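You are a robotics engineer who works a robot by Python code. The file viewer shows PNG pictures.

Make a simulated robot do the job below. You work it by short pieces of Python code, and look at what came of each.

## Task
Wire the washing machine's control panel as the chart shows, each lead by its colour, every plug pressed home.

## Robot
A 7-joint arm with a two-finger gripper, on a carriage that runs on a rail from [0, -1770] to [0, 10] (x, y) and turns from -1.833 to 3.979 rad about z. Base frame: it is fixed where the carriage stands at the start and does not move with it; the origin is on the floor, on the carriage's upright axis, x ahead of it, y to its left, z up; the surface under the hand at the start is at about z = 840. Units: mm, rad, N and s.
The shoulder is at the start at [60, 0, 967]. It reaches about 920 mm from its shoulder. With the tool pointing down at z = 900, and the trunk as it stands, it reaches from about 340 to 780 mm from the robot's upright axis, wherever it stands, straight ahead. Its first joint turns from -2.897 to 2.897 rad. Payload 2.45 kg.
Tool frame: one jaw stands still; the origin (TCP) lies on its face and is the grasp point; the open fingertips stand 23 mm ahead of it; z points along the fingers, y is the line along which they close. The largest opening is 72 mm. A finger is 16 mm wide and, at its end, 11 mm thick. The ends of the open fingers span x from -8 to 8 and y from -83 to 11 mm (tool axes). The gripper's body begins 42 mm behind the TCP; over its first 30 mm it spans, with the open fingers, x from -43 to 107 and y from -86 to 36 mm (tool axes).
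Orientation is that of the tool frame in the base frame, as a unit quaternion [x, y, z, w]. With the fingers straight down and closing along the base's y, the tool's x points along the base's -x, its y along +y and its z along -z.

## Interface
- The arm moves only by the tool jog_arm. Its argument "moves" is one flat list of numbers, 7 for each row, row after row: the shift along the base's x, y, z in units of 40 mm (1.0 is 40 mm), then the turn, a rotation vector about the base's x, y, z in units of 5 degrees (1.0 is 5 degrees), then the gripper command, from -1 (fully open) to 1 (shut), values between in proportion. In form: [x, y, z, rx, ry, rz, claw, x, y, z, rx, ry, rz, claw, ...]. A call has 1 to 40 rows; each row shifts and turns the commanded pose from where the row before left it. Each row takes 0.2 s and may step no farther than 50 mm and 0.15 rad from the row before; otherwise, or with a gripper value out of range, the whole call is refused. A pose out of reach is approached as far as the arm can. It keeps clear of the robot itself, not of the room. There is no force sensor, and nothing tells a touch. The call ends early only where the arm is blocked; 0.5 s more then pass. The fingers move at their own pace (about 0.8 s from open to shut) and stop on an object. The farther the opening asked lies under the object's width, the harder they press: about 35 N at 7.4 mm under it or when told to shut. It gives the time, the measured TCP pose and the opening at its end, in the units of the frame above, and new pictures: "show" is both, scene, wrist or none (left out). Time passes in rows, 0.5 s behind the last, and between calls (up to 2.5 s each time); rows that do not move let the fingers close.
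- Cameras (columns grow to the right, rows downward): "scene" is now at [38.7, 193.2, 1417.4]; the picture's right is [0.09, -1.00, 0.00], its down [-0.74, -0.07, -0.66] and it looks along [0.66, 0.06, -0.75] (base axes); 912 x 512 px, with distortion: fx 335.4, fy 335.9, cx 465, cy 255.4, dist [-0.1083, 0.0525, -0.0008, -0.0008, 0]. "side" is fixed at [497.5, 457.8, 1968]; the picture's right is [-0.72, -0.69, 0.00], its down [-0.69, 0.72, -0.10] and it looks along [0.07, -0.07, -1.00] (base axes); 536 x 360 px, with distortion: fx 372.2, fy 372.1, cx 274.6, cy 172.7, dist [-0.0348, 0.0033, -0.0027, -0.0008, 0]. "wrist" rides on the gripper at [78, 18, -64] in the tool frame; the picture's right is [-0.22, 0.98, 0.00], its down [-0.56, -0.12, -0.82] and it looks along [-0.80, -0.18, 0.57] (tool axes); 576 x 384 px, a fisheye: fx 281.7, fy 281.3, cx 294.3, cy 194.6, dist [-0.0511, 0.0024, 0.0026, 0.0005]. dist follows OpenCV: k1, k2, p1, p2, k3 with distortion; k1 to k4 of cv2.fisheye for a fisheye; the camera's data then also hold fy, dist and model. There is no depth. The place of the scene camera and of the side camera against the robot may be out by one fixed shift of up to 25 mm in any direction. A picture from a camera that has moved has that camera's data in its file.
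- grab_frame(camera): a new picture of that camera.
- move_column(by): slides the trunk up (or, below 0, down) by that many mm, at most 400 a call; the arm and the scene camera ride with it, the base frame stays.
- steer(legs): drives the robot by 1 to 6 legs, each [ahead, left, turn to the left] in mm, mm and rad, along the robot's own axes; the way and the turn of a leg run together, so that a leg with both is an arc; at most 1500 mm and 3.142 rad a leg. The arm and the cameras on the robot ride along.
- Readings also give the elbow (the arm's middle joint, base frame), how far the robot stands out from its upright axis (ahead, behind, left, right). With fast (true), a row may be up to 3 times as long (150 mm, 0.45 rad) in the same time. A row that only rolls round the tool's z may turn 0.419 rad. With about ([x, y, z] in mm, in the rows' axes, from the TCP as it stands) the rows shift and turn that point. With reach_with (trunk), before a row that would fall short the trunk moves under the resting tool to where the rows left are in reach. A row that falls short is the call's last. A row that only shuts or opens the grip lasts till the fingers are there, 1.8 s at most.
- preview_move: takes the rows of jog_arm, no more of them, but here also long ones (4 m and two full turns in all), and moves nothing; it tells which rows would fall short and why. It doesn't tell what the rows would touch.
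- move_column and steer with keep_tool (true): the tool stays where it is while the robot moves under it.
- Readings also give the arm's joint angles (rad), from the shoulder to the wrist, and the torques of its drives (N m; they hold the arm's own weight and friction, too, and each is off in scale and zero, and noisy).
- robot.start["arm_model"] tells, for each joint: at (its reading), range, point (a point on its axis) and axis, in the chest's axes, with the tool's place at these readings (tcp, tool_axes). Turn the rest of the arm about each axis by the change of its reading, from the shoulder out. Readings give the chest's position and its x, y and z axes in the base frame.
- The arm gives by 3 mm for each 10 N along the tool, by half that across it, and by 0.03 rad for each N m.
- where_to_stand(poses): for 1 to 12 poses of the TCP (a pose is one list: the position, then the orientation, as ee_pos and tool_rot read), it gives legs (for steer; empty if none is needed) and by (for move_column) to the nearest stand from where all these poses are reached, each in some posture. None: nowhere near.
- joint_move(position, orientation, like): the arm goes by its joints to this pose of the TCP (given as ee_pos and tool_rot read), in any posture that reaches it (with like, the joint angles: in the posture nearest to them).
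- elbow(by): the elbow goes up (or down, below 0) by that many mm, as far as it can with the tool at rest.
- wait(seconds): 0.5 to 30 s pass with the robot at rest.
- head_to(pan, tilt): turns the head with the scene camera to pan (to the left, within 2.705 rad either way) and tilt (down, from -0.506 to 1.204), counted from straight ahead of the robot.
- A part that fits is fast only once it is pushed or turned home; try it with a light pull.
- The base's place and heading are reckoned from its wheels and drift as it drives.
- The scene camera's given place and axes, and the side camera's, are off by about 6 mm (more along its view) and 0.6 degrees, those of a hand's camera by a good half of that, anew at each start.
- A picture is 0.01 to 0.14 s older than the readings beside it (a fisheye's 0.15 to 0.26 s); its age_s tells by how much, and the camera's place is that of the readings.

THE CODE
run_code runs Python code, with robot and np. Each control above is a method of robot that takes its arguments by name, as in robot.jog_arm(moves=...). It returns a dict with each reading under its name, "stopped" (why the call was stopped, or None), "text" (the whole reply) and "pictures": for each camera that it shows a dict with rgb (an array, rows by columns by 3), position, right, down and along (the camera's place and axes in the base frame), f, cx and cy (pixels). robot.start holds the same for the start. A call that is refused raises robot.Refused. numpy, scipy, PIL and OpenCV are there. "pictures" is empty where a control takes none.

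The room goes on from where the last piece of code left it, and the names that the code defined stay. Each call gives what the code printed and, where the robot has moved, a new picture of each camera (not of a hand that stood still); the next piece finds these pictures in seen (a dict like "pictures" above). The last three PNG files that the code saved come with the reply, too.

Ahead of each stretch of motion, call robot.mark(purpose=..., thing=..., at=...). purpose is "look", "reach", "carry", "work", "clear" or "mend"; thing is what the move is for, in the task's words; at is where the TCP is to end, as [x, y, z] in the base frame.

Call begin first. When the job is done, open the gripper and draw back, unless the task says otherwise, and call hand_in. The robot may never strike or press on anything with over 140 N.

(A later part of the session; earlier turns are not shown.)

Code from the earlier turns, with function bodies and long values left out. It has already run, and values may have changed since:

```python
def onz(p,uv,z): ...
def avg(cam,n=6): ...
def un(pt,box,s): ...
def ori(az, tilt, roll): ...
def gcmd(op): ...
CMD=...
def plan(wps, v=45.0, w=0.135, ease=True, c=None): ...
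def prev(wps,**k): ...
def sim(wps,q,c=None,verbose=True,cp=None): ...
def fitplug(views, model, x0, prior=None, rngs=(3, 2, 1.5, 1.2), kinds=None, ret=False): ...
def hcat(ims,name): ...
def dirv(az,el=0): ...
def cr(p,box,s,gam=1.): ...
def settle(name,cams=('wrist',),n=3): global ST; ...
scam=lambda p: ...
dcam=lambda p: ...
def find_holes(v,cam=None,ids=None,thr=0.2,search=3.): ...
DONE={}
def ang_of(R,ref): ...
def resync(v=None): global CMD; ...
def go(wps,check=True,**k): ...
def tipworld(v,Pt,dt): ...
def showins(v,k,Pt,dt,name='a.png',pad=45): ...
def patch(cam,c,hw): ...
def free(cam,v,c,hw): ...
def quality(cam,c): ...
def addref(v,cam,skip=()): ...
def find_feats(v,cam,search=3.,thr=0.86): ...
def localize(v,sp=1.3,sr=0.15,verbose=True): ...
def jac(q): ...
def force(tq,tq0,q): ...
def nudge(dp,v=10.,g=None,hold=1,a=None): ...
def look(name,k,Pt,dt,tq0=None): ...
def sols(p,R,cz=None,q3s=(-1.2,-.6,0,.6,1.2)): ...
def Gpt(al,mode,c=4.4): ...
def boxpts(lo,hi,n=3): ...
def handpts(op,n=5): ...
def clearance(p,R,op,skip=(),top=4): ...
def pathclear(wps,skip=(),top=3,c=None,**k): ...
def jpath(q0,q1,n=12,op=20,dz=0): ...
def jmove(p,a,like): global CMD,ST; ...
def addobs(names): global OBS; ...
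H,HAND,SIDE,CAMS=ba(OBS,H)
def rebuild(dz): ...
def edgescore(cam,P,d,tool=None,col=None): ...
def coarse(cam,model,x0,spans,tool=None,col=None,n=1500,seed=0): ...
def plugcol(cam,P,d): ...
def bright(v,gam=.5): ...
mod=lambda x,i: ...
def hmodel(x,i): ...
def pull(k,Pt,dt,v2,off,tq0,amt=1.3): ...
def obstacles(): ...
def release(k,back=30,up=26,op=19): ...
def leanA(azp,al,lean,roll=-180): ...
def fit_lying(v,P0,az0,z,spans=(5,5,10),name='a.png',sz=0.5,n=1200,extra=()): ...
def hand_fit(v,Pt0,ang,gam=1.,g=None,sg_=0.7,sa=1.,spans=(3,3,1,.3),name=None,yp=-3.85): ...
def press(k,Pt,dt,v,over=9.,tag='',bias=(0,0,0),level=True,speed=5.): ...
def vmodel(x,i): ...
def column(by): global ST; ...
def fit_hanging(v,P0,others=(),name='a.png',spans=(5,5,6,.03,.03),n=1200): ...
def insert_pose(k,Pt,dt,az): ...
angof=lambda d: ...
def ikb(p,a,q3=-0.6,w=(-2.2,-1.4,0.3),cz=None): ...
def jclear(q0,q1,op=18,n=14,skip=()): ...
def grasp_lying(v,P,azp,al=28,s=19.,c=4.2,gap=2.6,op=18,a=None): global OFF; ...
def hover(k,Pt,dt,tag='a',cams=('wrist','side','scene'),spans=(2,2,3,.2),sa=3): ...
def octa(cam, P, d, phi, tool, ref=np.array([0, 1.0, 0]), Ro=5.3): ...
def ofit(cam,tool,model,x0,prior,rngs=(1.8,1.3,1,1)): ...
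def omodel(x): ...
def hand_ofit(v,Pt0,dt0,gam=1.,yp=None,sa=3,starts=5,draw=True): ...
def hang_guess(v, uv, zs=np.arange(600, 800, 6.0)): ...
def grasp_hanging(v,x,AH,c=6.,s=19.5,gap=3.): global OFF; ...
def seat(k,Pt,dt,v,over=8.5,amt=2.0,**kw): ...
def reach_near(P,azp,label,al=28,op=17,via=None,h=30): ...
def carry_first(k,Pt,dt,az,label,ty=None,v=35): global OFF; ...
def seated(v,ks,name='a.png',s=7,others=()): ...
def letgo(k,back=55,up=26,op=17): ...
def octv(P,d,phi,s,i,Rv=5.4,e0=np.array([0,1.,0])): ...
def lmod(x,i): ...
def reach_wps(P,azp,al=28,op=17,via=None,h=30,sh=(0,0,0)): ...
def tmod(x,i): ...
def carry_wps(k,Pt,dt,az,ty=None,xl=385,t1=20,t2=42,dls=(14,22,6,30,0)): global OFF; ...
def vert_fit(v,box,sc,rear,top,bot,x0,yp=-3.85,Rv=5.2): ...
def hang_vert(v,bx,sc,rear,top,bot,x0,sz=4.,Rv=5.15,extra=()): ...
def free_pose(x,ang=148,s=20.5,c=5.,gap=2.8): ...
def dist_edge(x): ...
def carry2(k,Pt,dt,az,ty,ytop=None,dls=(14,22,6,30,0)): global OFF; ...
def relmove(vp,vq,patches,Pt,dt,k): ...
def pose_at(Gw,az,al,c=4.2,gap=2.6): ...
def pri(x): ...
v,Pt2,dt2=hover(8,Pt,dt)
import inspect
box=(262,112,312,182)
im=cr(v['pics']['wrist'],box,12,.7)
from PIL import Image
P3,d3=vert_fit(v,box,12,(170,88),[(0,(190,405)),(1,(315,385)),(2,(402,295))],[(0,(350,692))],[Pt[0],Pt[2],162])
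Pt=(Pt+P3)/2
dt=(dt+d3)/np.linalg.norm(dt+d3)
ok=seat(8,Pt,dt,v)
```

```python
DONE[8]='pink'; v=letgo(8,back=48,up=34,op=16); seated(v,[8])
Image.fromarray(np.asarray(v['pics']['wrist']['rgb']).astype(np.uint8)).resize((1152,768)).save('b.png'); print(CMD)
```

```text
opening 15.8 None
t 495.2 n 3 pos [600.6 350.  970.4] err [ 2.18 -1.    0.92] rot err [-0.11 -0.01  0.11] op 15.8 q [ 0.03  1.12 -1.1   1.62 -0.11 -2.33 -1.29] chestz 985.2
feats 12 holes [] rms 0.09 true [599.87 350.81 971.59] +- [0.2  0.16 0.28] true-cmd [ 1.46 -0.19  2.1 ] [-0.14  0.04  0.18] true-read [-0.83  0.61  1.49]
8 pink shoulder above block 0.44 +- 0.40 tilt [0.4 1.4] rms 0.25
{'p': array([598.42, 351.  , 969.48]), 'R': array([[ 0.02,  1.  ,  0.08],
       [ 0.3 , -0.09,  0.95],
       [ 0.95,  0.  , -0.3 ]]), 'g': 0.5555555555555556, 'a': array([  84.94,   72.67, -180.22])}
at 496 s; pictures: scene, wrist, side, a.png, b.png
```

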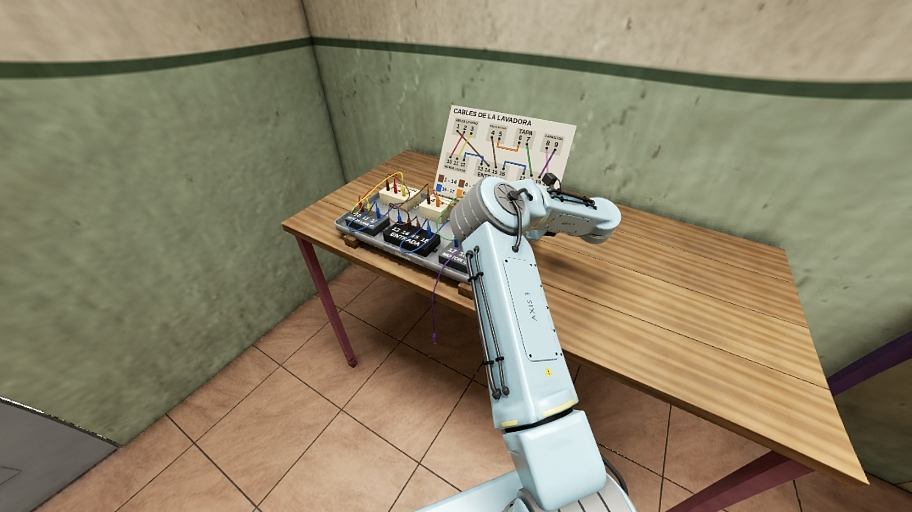

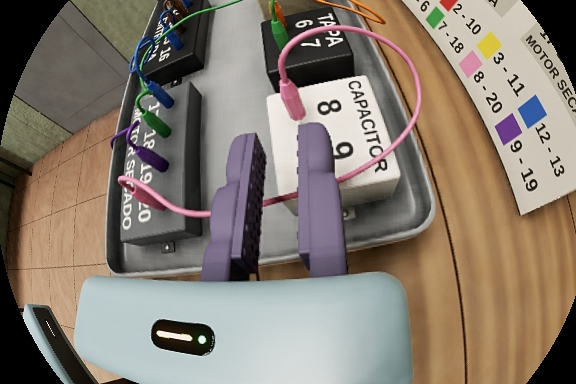

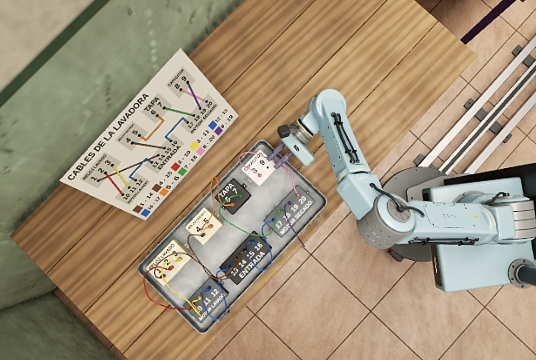

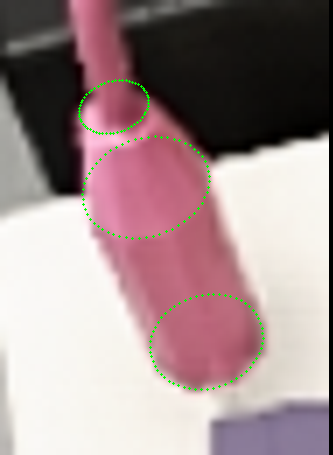

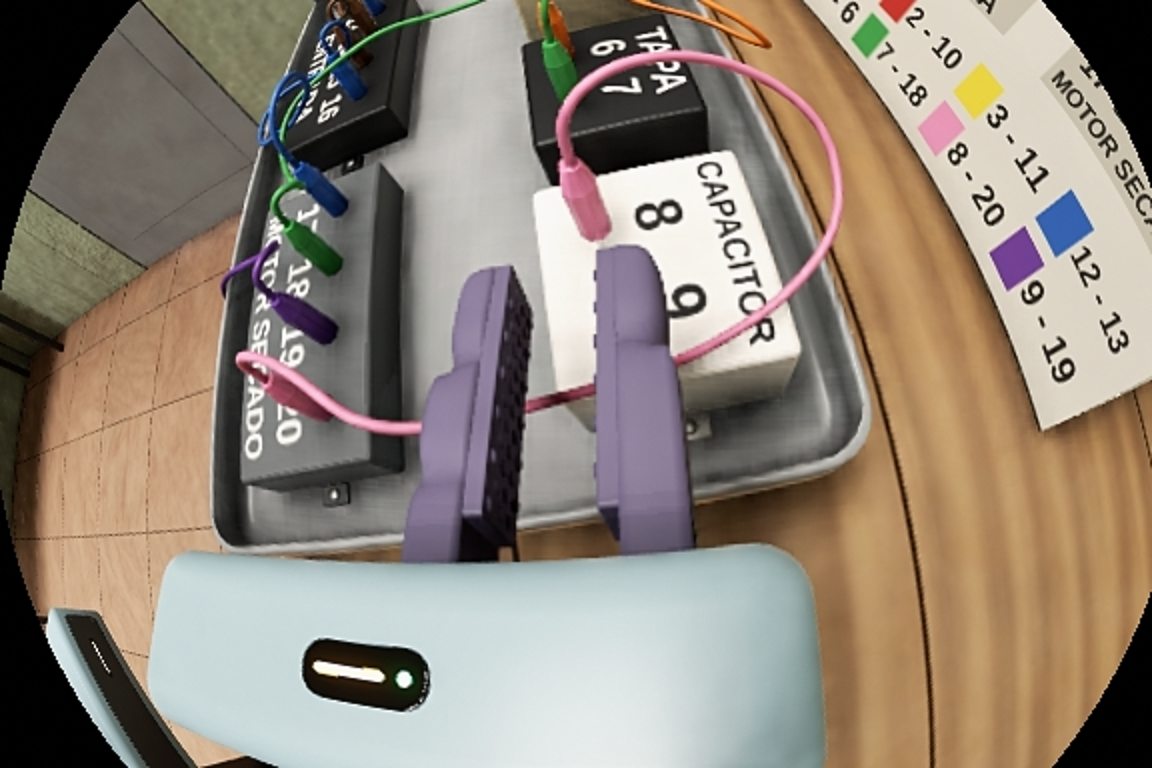

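```python
sc=avg('scene',4); sd=avg('side',4)
hcat([cr(sc,(405,225,495,355),6),cr(sd,(255,175,345,275),7.8)],'a.png')
```

```text
at 496 s; pictures: a.png
```

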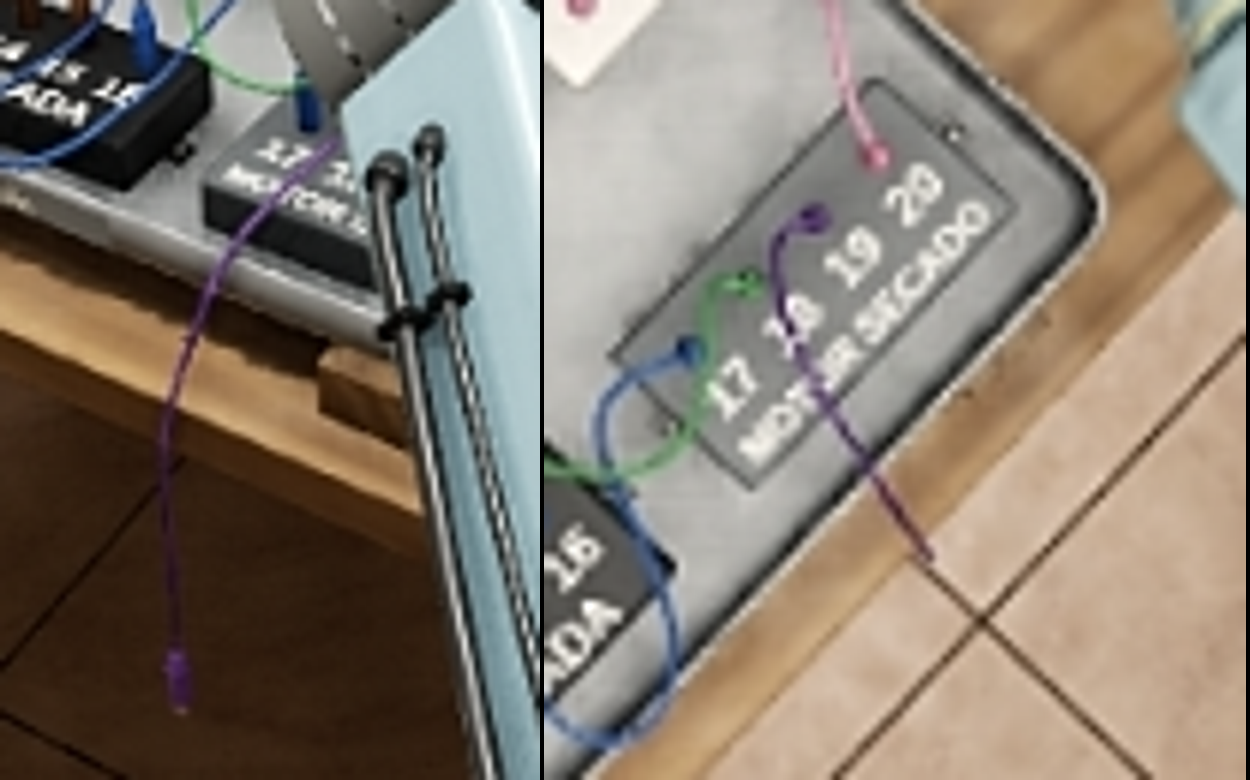

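```python
uvs=un((179,680),(405,225,495,355),6); print(uvs)
cs=scam(sc); 
for z in(640,650,660,670,680): print(onz(cs,uvs,z), onz(dcam(sd),un((930-546,556),(255,175,345,275),7.8),z+100))
y=479; AH=(38,54,-180)
g0=CMD['g']
wps=[([590,332,1005],(82,70,-180),g0),([500,345,1045],(62,58,-180),gcmd(20)),([385,385,1000],(42,51,-180),gcmd(22)),([308,y-56,865],(38,44,-180),gcmd(22)),([302,y-55,708],AH,gcmd(22))]
print(prev(wps)); print(pathclear(wps,top=6)); q=sim(wps,v['q'])
```

```text
[434.42 337.92]
[[373.19 487.63 640.  ]] [[353.67 477.98 740.  ]]
[[367.42 483.07 650.  ]] [[354.88 477.75 750.  ]]
[[361.65 478.52 660.  ]] [[356.1  477.51 760.  ]]
[[355.88 473.96 670.  ]] [[357.32 477.28 770.  ]]
[[350.11 469.4  680.  ]] [[358.53 477.04 780.  ]]
(16, 'every row is in reach')
[(38.8, 'fix', 'table'), (39.2, 'cam', 'table'), (48.4, 'mov', 'blk8'), (48.5, 'fix', 'blk8'), (49.4, 'mov', 'plug8'), (49.8, 'fix', 'plug8')]
[590, 332, 1005] (82, 70, -180) [-0.01  1.05 -1.19  1.69 -0.18 -2.31 -1.26] err 0.0 step 0.08
[500, 345, 1045] (62, 58, -180) [-0.46  1.06 -1.63  2.06 -0.39 -2.02 -1.17] err 0.0 step 0.12
[385, 385, 1000] (42, 51, -180) [-0.91  1.3  -1.83  2.34 -0.58 -1.64 -0.93] err 0.0 step 0.15
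[308, 423, 865] (38, 44, -180) [-1.15  1.5  -1.56  2.42 -0.5  -1.39 -0.84] err 0.0 step 0.07
[302, 424, 708] (38, 54, -180) [-1.24  1.86 -1.16  2.35  0.14 -1.25 -0.91] err 0.0 step 0.18
at 496 s; pictures: scene, wrist, side
```

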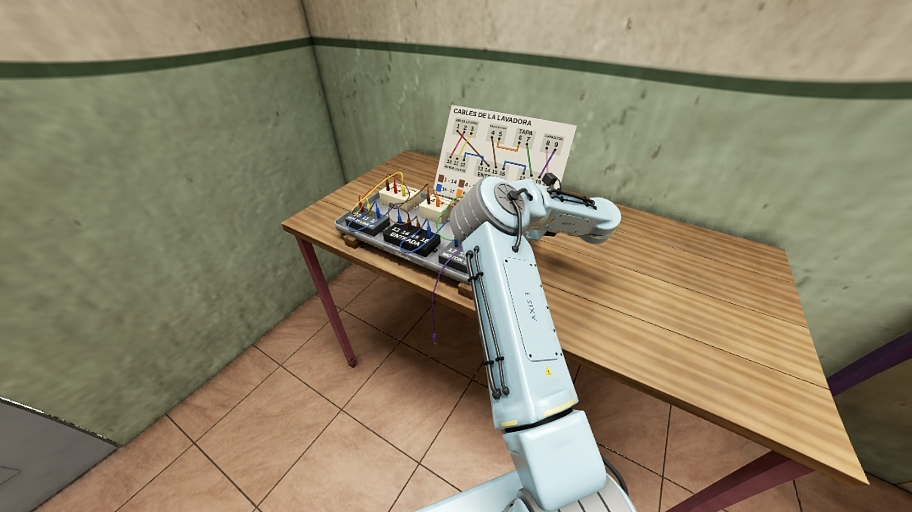

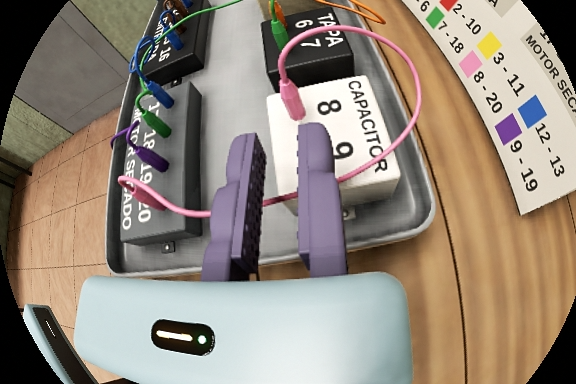

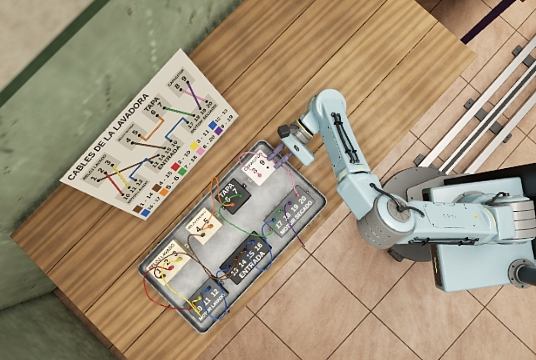

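```python
robot.mark(purpose="reach",thing="free plug of the purple lead",at=[345.,463.,672.])
go(wps); va=settle('h9a',('wrist','scene')); localize(va)
Image.fromarray((255*(va['pics']['wrist']['rgb']/255.)**.6).astype(np.uint8)).resize((1152,768)).save('b.png')
```

```text
t 499.3 n 16 pos [304.8 423.5 708.3] err [ 2.8 -0.5  0.3] rot err [-0.15 -0.1  -0.13] op 20.7 q [-1.22  1.82 -1.15  2.35  0.15 -1.24 -0.97] chestz 983.2
feats 0 holes [] rms 0.00 true [304.43 423.51 708.96] +- [1.3 1.3 1.3] true-cmd [ 2.43 -0.49  0.96] [-0.18 -0.09 -0.06] true-read [ 0.13 -0.09  0.56]
at 500 s; pictures: scene, wrist, side, b.png
```

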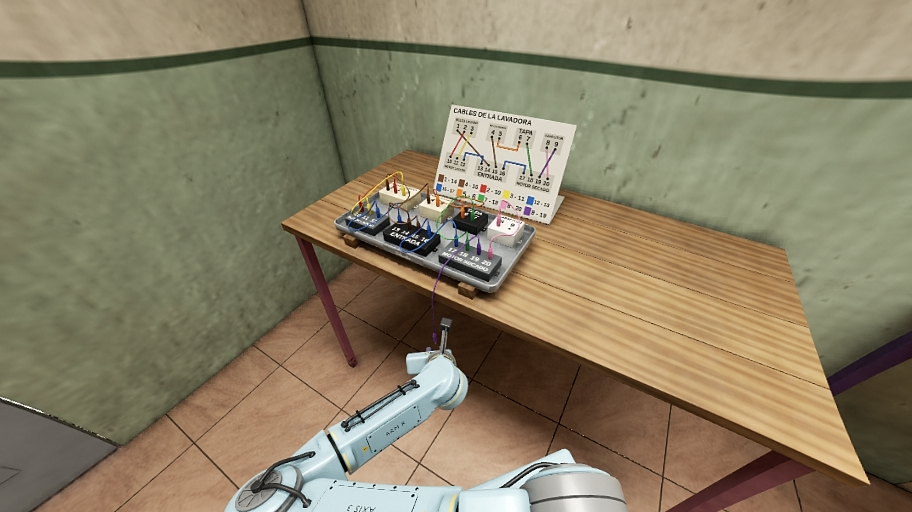

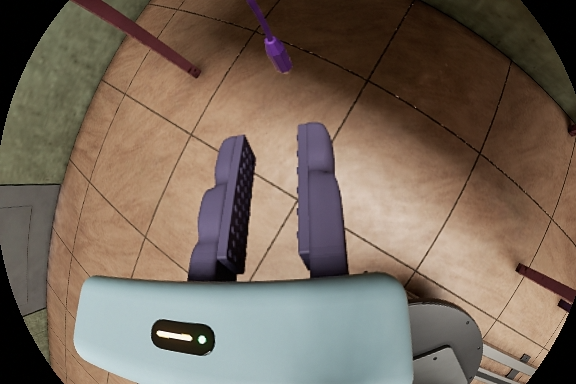

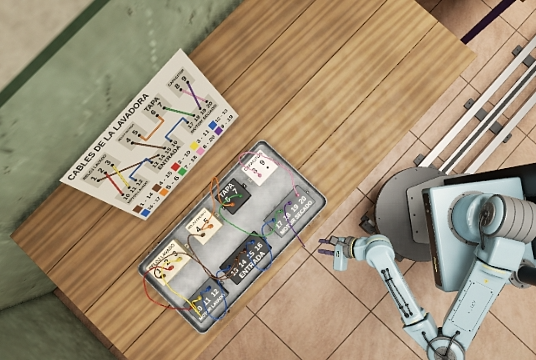

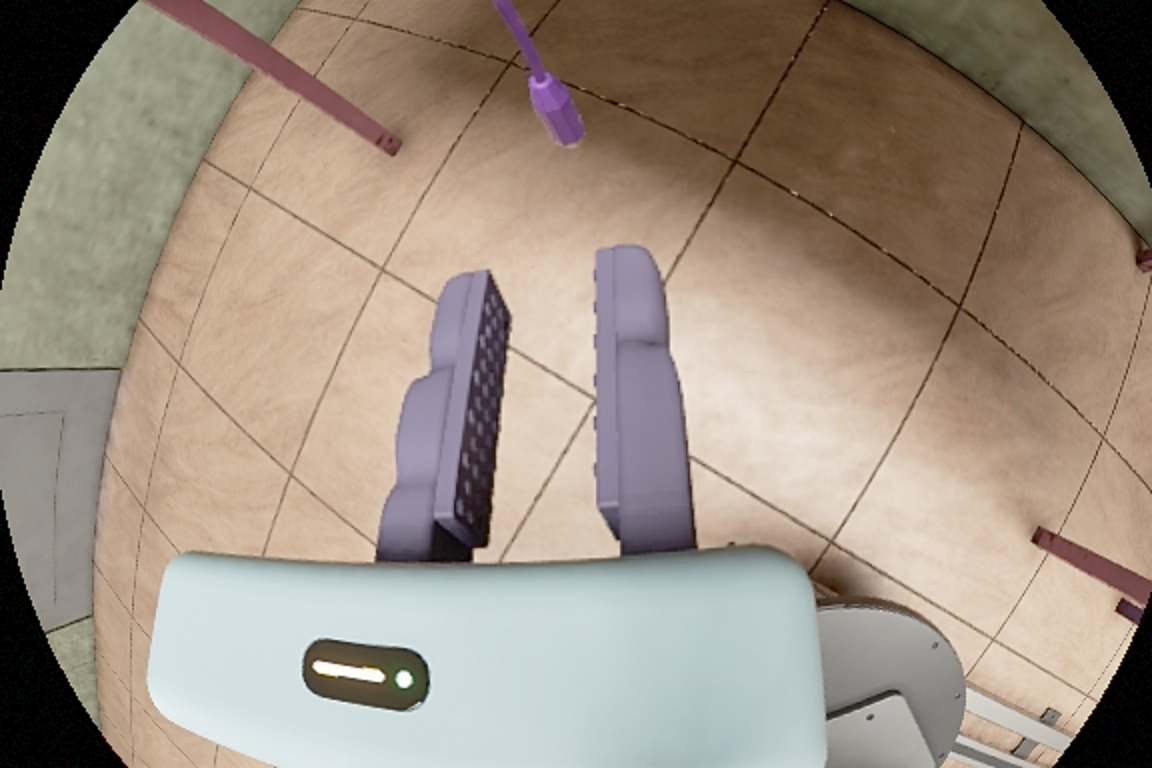

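```python
uvw=(278,54.5)
for z in(650,655,660,665,670): print(onz(va['cam'],uvw,z), onz(cs,uvs,z))
x0=onz(va['cam'],uvw,660)[0]-[0,0,15]
x,im=fit_hanging(va,x0,spans=(4,4,8,.03,.03),name='a.png')
```

```text
[[364.16 484.66 650.  ]] [[367.42 483.07 650.  ]]
[[362.5  482.28 655.  ]] [[364.53 480.79 655.  ]]
[[360.84 479.9  660.  ]] [[361.65 478.52 660.  ]]
[[359.18 477.51 665.  ]] [[358.76 476.24 665.  ]]
[[357.52 475.13 670.  ]] [[355.88 473.96 670.  ]]
hanging [359.22 477.61 649.97   0.    -0.  ] [0.38 0.53 1.35 0.01 0.01] rms 0.31 score 15.0
at 500 s; pictures: a.png
```

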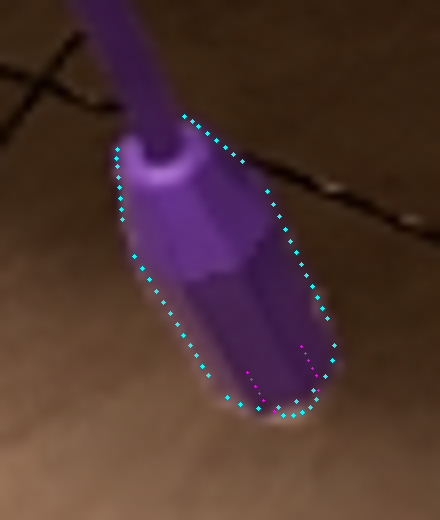

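```python
OFF=va['loc'][0]-CMD['p']; P,d,_=vmodel(x,0); R=ori(*AH); dG=R.T@d; dG[1]=0; dG/=np.linalg.norm(dG); G,_=Gpt(180-angof(dG),'A',7)
pk=P-19.5*d-R@(G+[0,-3,0]); print(pk, angof(dG))
robot.mark(purpose="reach",thing="free plug of the purple lead",at=[float(t) for t in pk])
go([(pk-32*dirv(AH[0])-OFF,AH,gcmd(22))],v=30); vb=settle('h9b'); localize(vb)
x1=x.copy(); x,im=fit_hanging(vb,x1,spans=(3,3,4,.03,.03),name='a.png')
V2=[(w['cam'],(*w['loc'],w['op'])) for w in(va,vb)]
xx,sg,e=fitplug(V2,vmodel,x,prior=lambda x:np.r_[x[3:]/.05],rngs=(2,1.5,1,1)); print(xx,sg,e)
```

```text
[350.6  462.16 676.51] 144.03049716261597
t 500.6 n 2 pos [323.6 441.5 676.8] err [ 0.65 -1.45  1.25] rot err [-0.14 -0.15 -0.09] op 20.7 q [-1.15  1.83 -1.1   2.23  0.18 -1.15 -1.06] chestz 982.8
feats 0 holes [] rms 0.00 true [323.98 441.96 677.86] +- [1.3 1.3 1.3] true-cmd [ 1.03 -0.99  2.3 ] [-0.19 -0.02 -0.14] true-read [0.28 0.56 0.96]
hanging [359.72 476.45 651.01  -0.01  -0.  ] [0.18 0.3  0.86 0.01 0.01] rms 0.22 score 15.0
[361.4  480.39 642.32  -0.04  -0.04] [0.18 0.31 0.75 0.01 0.01] 0.4592734495251155
at 501 s; pictures: scene, wrist, side, a.png
```

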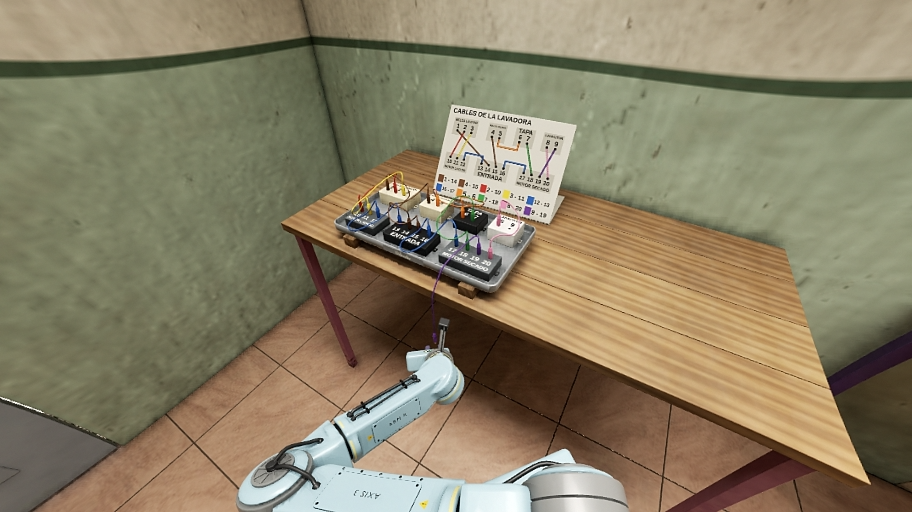

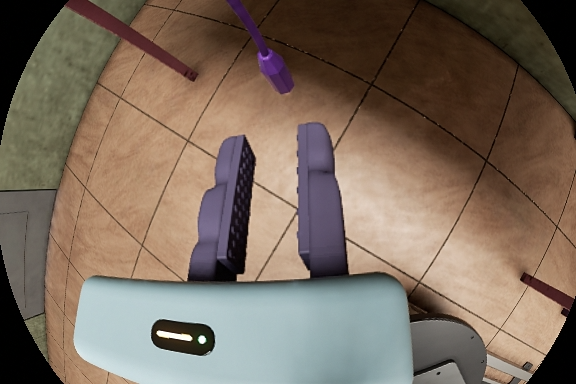

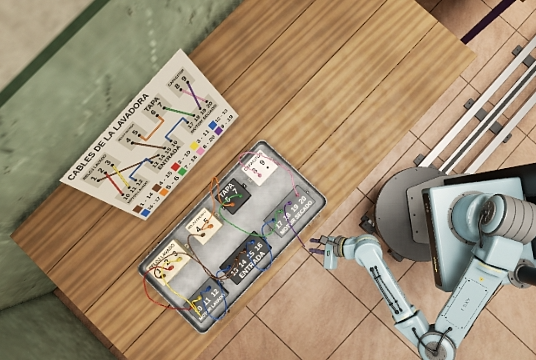

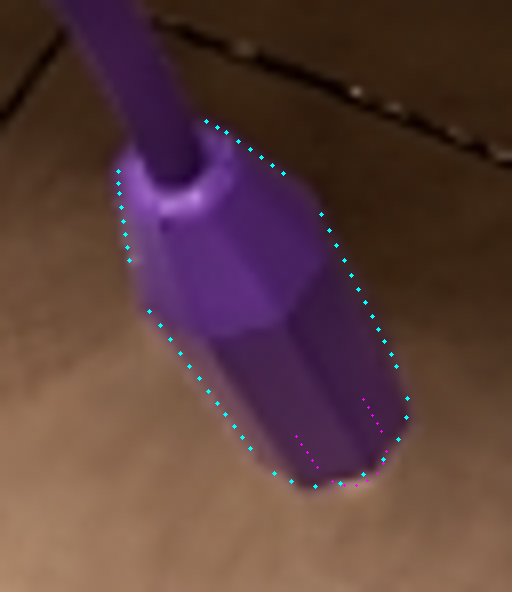

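```python
Pt0,dG=grasp_hanging(vb,x,AH,c=7); vg=settle('g9'); localize(vg)
Pt,dt,im=hand_fit(vg,Pt0,angof(dG),gam=.6,sa=3,name='a.png'); print(Pt0,Pt)
hcat([im,cr(vg['pics']['wrist'],box,12,.7)],'a.png')
```

```text
grasp [351.26 461.   677.51] [(4.9, 'cam', 'table'), (20.5, 'arm', 'table')]
t 502.2 n 5 pos [350.5 460.  676.7] err [ 0.28 -1.99  1.5 ] rot err [-0.19 -0.17  0.  ] op 17.6 q [-1.07  1.81 -1.12  2.14  0.13 -1.11 -1.1 ] chestz 984.4
opening 8.9 None
feats 0 holes [] rms 0.00 true [351.42 460.79 677.96] +- [1.3 1.3 1.3] true-cmd [ 1.19 -1.2   2.75] [0.03 0.19 0.07] true-read [0.62 0.89 1.06]
in hand [-12.63  28.94 144.82  -3.74] [0.86 0.86 0.34 0.3 ] rms 0.25 g 16.17 shoulder beyond pad 7.2
[-11.93  -3.9   28.66] [-12.63  -3.74  28.94]
at 503 s; pictures: scene, wrist, side, a.png
```

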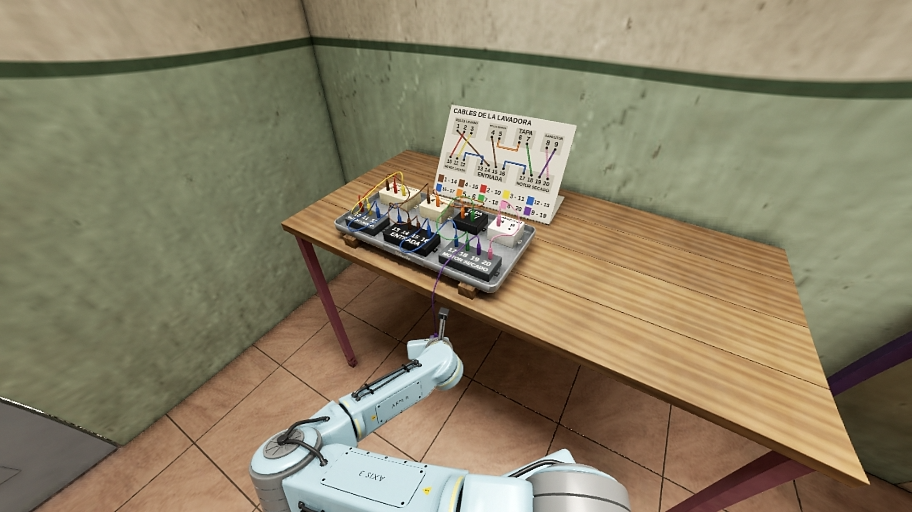

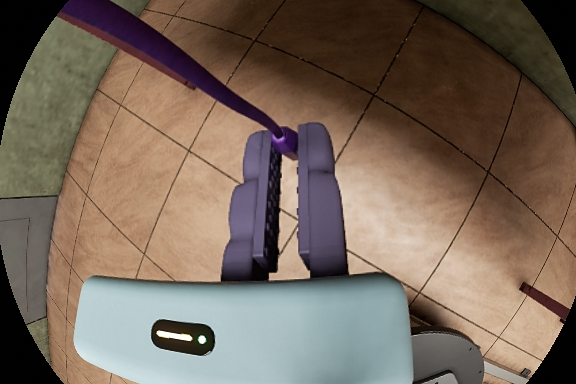

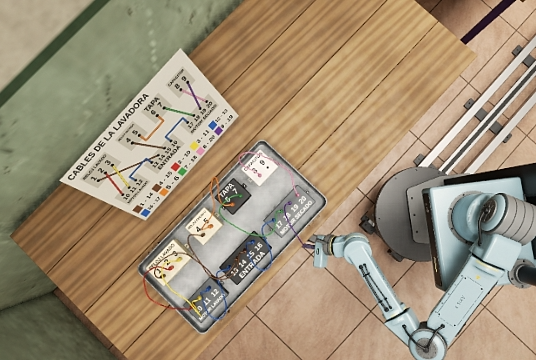

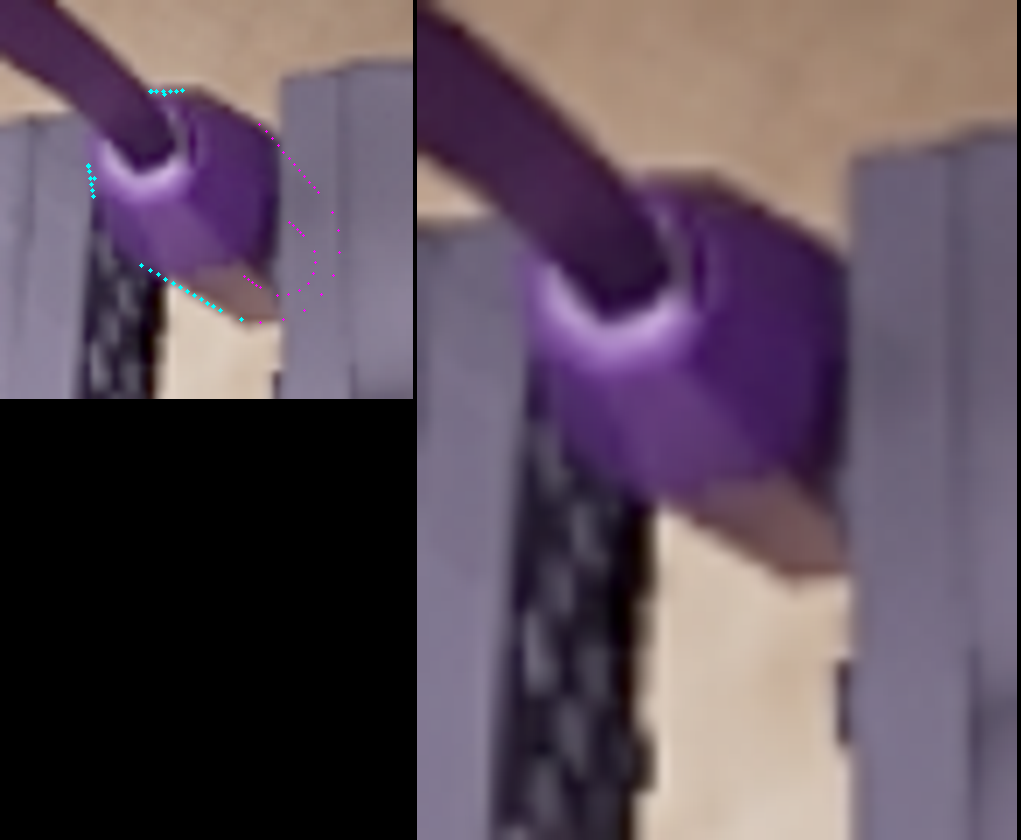

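```python
y=478
wps=[([310,y-48,694],AH,1),([300,y-58,865],(40,44,-180),1),([345,y-42,1060],(48,48,-180),1),([455,428,1165],(62,53,-180),1),([552,440,1105],(80,54,-180),1)]
print(prev(wps)); print(pathclear(wps,top=6)); q=sim(wps,vg['q'])
ph,ah=insert_pose(9,Pt,dt,83); print(ph,ah, clearance(ph,ori(*ah),9,top=8))
print(clearance(ph,ori(*ah),16,top=8))
print(clearance(vg['loc'][0],vg['loc'][1],9,top=3))
q2=sim([(ph+[0,0,24],ah,1),(ph,ah,1)],q,c=plan(wps)[1])
```

```text
(17, 'every row is in reach')
[(5.5, 'cam', 'table'), (26.0, 'arm', 'table'), (37.4, 'cam', 'frame'), (44.9, 'fix', 'table'), (54.3, 'cam', 'floor'), (55.8, 'arm', 'frame')]
[310, 430, 694] (38, 54, -180) [-1.17  1.77 -1.08  2.3   0.2  -1.19 -1.1 ] err 0.0 step 0.08
[300, 420, 865] (40, 44, -180) [-1.15  1.3  -1.43  2.44 -0.51 -1.21 -1.1 ] err 0.0 step 0.20
[345, 436, 1060] (48, 48, -180) [-1.13  0.97 -1.79  2.2  -1.01 -1.23 -1.  ] err 0.0 step 0.11
[455, 428, 1165] (62, 53, -180) [-0.75  0.71 -1.62  1.8  -1.09 -1.42 -1.07] err 0.0 step 0.11
[552, 440, 1105] (80, 54, -180) [-0.24  0.8  -1.17  1.49 -0.93 -1.67 -1.22] err 0.0 step 0.18
[600.99 368.06 945.82] (83, np.float64(54.818689499080335), -180) [(7.2, 'fix', 'blk8'), (7.2, 'mov', 'blk8'), (19.8, 'mov', 'plug8'), (21.0, 'fix', 'plug8'), (48.0, 'fix', 'rimR'), (49.5, 'mov', 'rimR'), (50.0, 'body', 'plug20'), (50.1, 'fix', 'floor')]
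[(7.2, 'fix', 'blk8'), (7.2, 'mov', 'blk8'), (20.2, 'mov', 'plug8'), (21.0, 'fix', 'plug8'), (48.0, 'fix', 'rimR'), (50.0, 'body', 'plug20'), (50.0, 'mov', 'rimR'), (50.1, 'fix', 'floor')]
[(4.5, 'cam', 'table'), (19.8, 'arm', 'table'), (26.6, 'cam', 'frame')]
[600.99 368.06 969.82] (83, np.float64(54.818689499080335), -180) [ 0.02  0.96 -0.98  1.55 -0.79 -1.77 -1.52] err 0.0 step 0.08
[600.99 368.06 945.82] (83, np.float64(54.818689499080335), -180) [ 0.03  1.   -0.96  1.57 -0.77 -1.76 -1.57] err 0.0 step 0.05
at 503 s; pictures: scene, wrist, side
```

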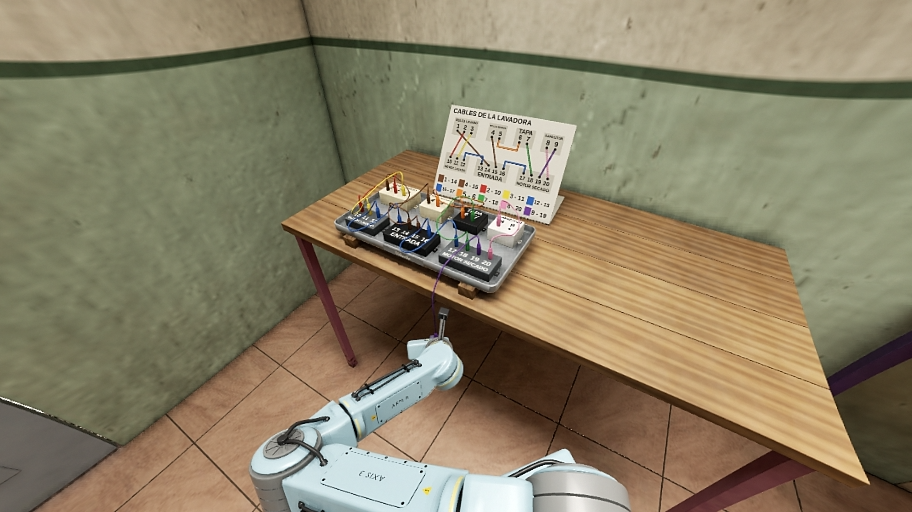

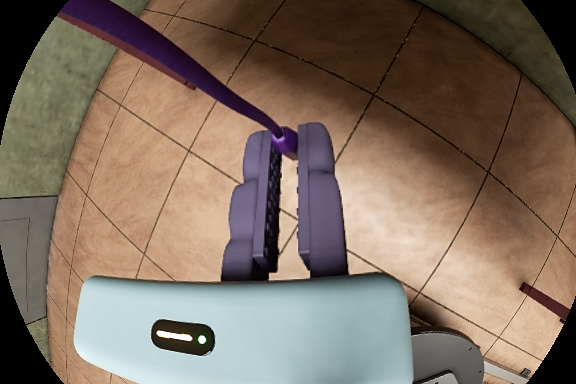

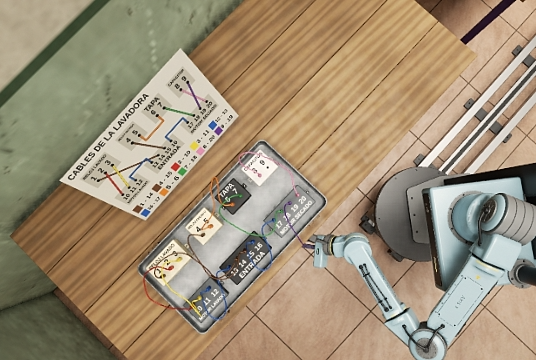

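```python
wps[0]=([312,y-48,688],AH,1); print(pathclear(wps,top=3))
robot.mark(purpose="carry",thing="purple plug to socket 9",at=[float(t) for t in ph+[0,0,24]])
go(wps); vc=settle('c9',('wrist','scene','side')); localize(vc)
hcat([cr(vc['pics']['scene'],(400,130,560,300),4.5),cr(vc['pics']['side'],(220,120,350,260),5.4)],'a.png')
```

```text
[(6.3, 'cam', 'table'), (26.5, 'arm', 'table'), (37.3, 'cam', 'frame')]
t 507.3 n 17 pos [ 555.2  438.2 1107.8] err [ 3.2 -1.8  2.8] rot err [-0.13  0.16  0.06] op 8.9 q [-0.25  0.85 -1.25  1.48 -0.84 -1.76 -1.16] chestz 984.4
feats 23 holes [9] rms 0.09 true [ 554.21  439.04 1107.45] +- [0.37 0.35 0.3 ] true-cmd [ 2.21 -0.96  2.45] [-0.22  0.06  0.09] true-read [-0.79  0.64 -0.15]
at 508 s; pictures: scene, wrist, side, a.png
```

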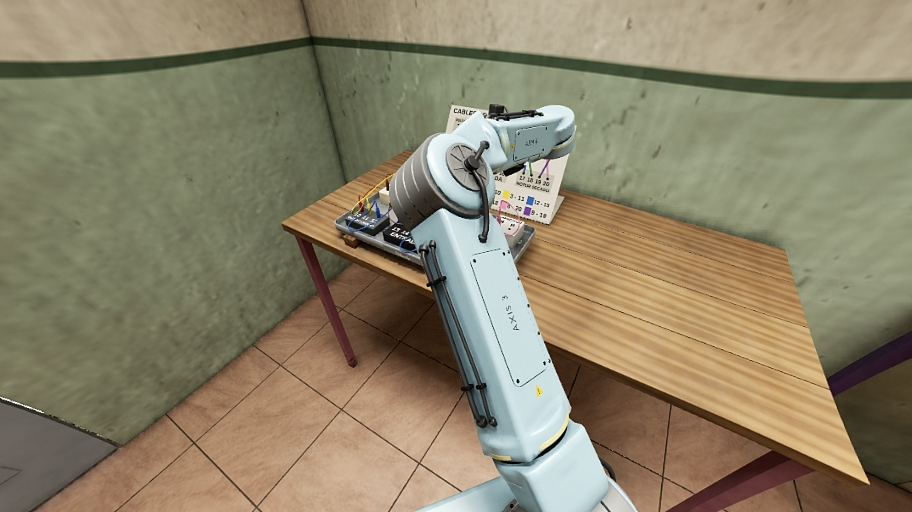

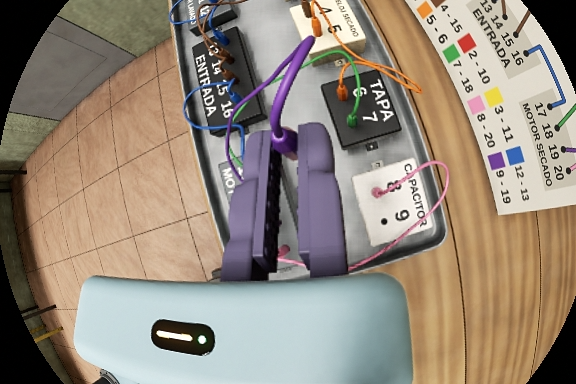

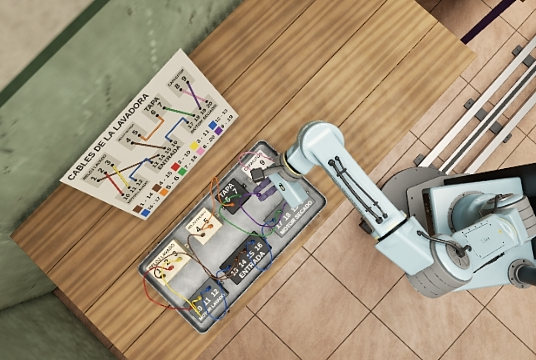

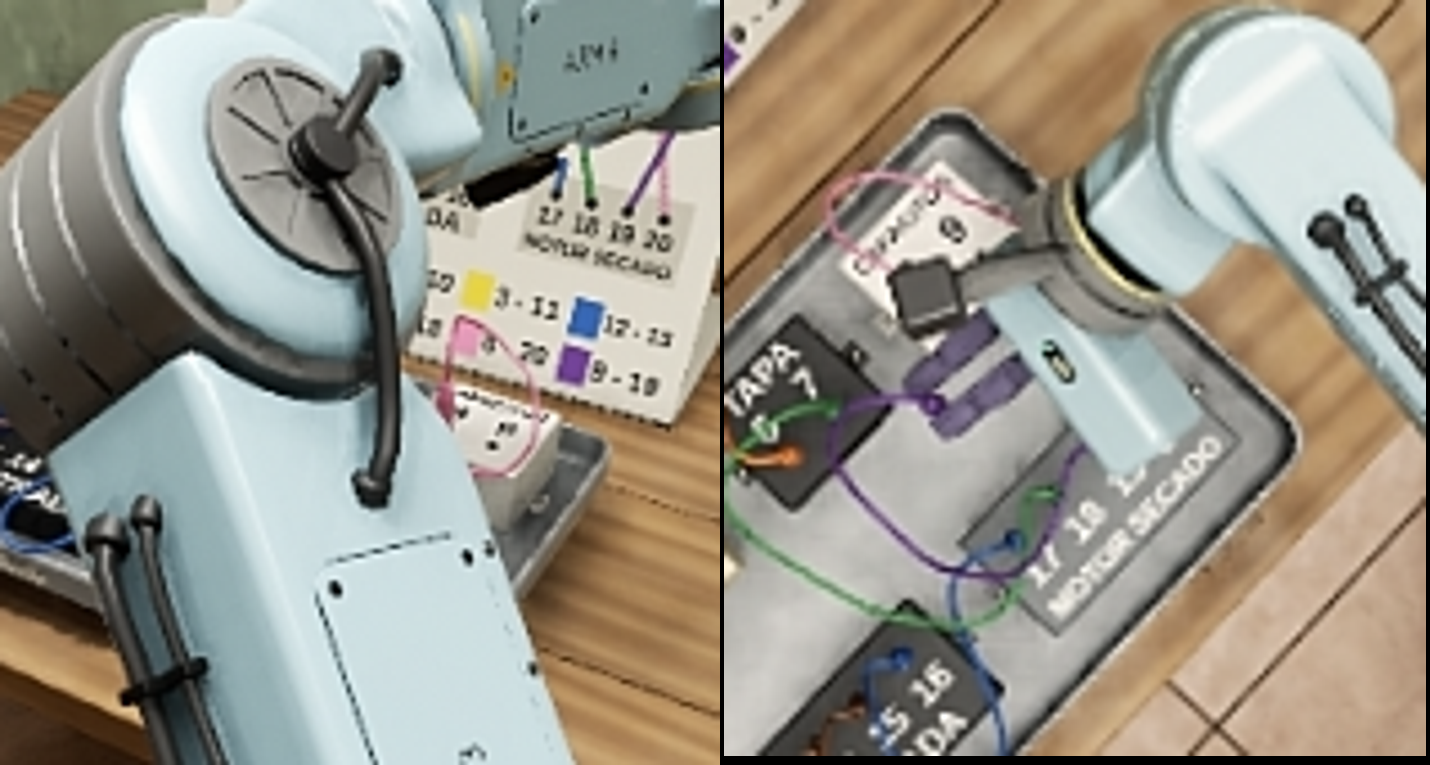

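```python
P2,d2,im=hand_fit(vc,Pt,angof(dt),gam=.7,sa=2); 
OFF=vc['loc'][0]-CMD['p']; OFF=np.array([1.6,-.6,2.4])
ph,ah=insert_pose(9,Pt,dt,83)
wps=[([585,385,1035],(82,54.5,-180),1),(ph+[0,0,24]-OFF,ah,1)]; print(pathclear(wps))
go(wps,v=36); v,Pt2,dt2=hover(9,Pt,dt)
```

```text
in hand [-12.63  28.67 145.1   -3.73] [0.95 0.93 0.39 0.32] rms 0.30 g 16.15 shoulder beyond pad 7.0
[(21.5, 'mov', 'plug8'), (22.6, 'fix', 'plug8'), (31.2, 'fix', 'blk8')]
t 509.5 n 6 pos [601.7 367.4 968.3] err [ 2.31 -1.26  0.88] rot err [-0.27  0.01  0.15] op 8.9 q [-0.02  1.03 -1.09  1.55 -0.67 -1.89 -1.44] chestz 984.2
feats 5 holes [] rms 0.08 true [601.75 368.14 970.25] +- [0.2  0.16 0.42] true-cmd [ 2.35 -0.52  2.83] [-0.31  0.02  0.08] true-read [0.05 0.84 1.45]
in hand [-13.2   29.38 145.26  -3.86] [0.83 0.82 0.37 0.28] rms 0.28 g 16.41 shoulder beyond pad 7.9
tip-hole [ 0.59 -0.15 13.73] axis deg [-0.07 -0.75]
at 510 s; pictures: scene, wrist, side, a.png
```

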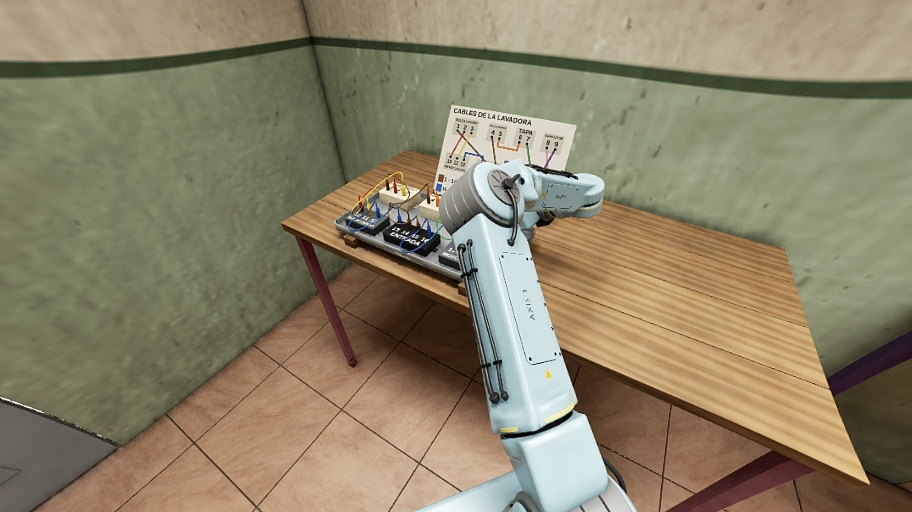

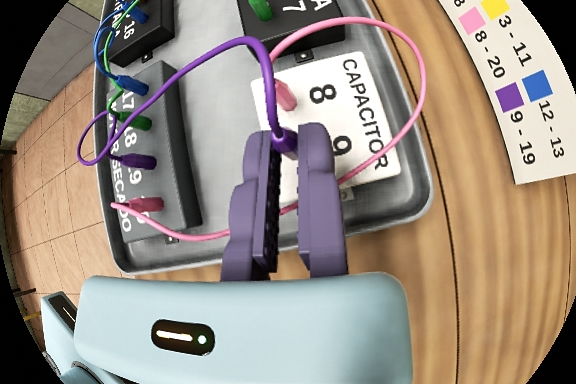

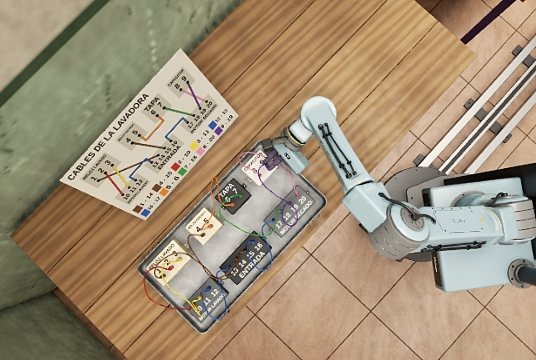

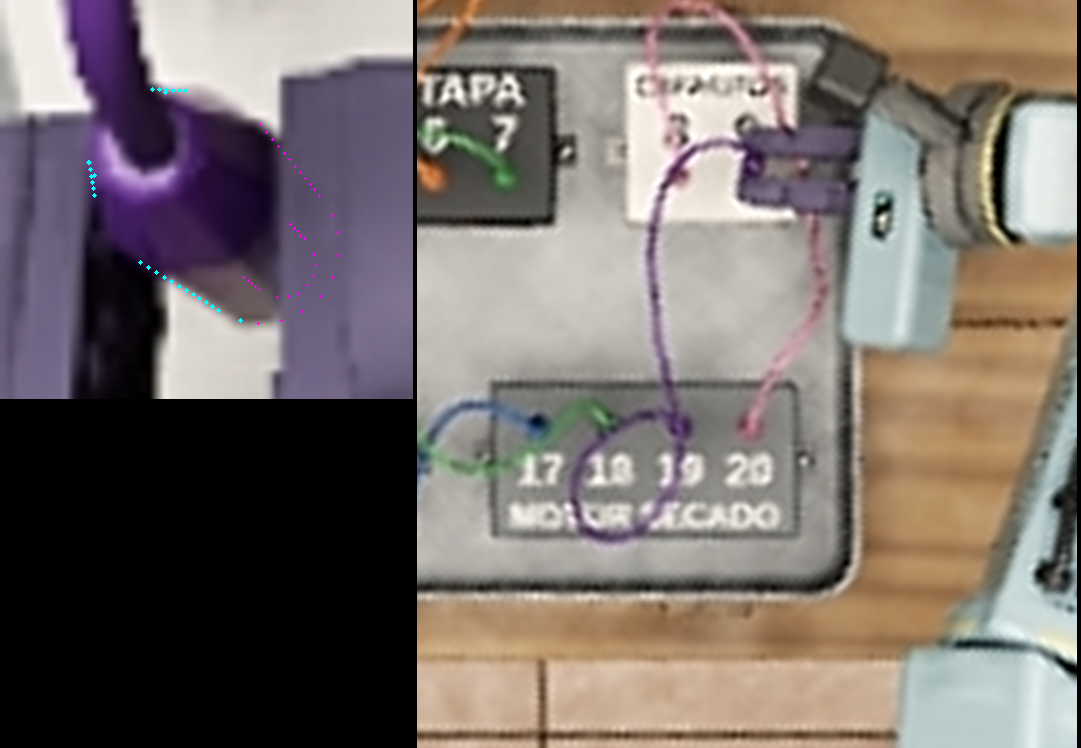

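```python
Pt=(Pt+P2+Pt2)/3; dt=dt+d2+dt2; dt/=np.linalg.norm(dt); print(Pt,angof(dt))
ok=seat(9,Pt,dt,v); print(ok)
```

```text
[-12.82  -3.78  28.99] 145.0589880668885
i9_p nf 8 tip-hole [  0.49   0.1  -10.09] axis [0.58 1.12] true-cmd [ 2.44 -1.14 10.92] F [ 2.25  1.08 21.01] [  0.38 -13.25  -2.75  -0.38] op 8.9
   lag [ 0.08 -0.62  8.09]
in hand [-13.79  29.18 146.09  -3.83] [0.82 0.79 0.36 0.27] rms 0.26 g 16.03 shoulder beyond pad 8.3
i9_q nf 8 tip-hole [  0.45   0.01 -10.1 ] axis [ 0.28 -0.01] true-cmd [2.48 0.11 1.14] F [ 1.9  -1.53 -0.14] [ -0.65 -26.04  -6.09  -5.65] op 8.9
   lag [ 0.12  0.63 -1.68]
True
at 514 s; pictures: scene, wrist, side, a.png
```

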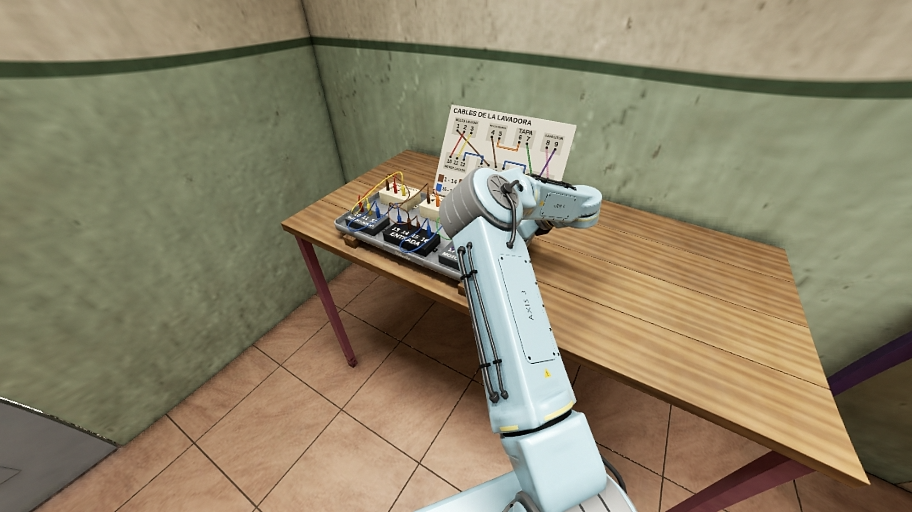

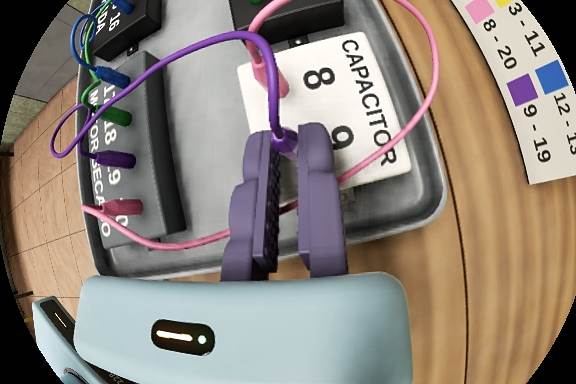

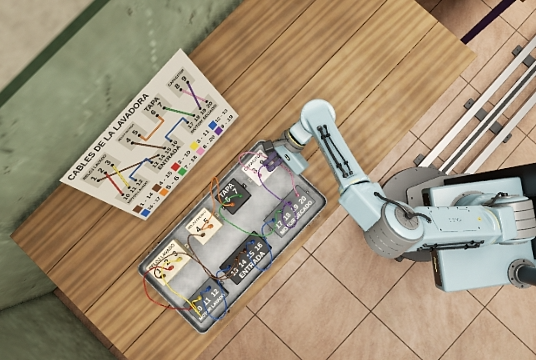

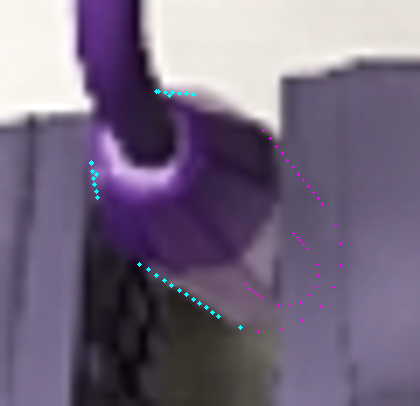

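```python
DONE[9]='purple'; v=letgo(9,back=60,up=36,op=17); seated(v,[9,8,20,19,18])
Image.fromarray(np.asarray(v['pics']['wrist']['rgb']).astype(np.uint8)).resize((1152,768)).save('b.png'); print(CMD)
```

```text
opening 16.8 None
t 516.4 n 4 pos [596.7 307.9 982.9] err [ 2.74 -0.15  3.6 ] rot err [-0.19 -0.34 -0.04] op 16.8 q [ 0.05  0.96 -1.09  1.63 -0.7  -1.97 -1.5 ] chestz 984.5
feats 7 holes [] rms 0.05 true [596.35 309.04 982.64] +- [0.28 0.26 0.4 ] true-cmd [2.4  1.   3.34] [-0.21 -0.31 -0.19] true-read [-0.25  0.94 -0.06]
9 purple shoulder above block 0.59 +- 0.54 tilt [0.8 2.9] rms 0.23
8 pink shoulder above block 0.31 +- 0.45 tilt [1.2 2.1] rms 0.28
20 pink shoulder above block 0.65 +- 0.45 tilt [ 0.8 -0.2] rms 0.33
19 purple shoulder above block 0.32 +- 0.35 tilt [-0.8  1.5] rms 0.11
18 green shoulder above block 0.58 +- 0.46 tilt [-3.5  2.5] rms 0.26
{'p': array([593.96, 308.05, 979.3 ]), 'R': array([[ 0.07,  0.99,  0.1 ],
       [ 0.56, -0.12,  0.82],
       [ 0.82, -0.  , -0.57]]), 'g': 0.5277777777777778, 'a': array([  83.01,   55.37, -179.98])}
at 517 s; pictures: scene, wrist, side, a.png, b.png
```

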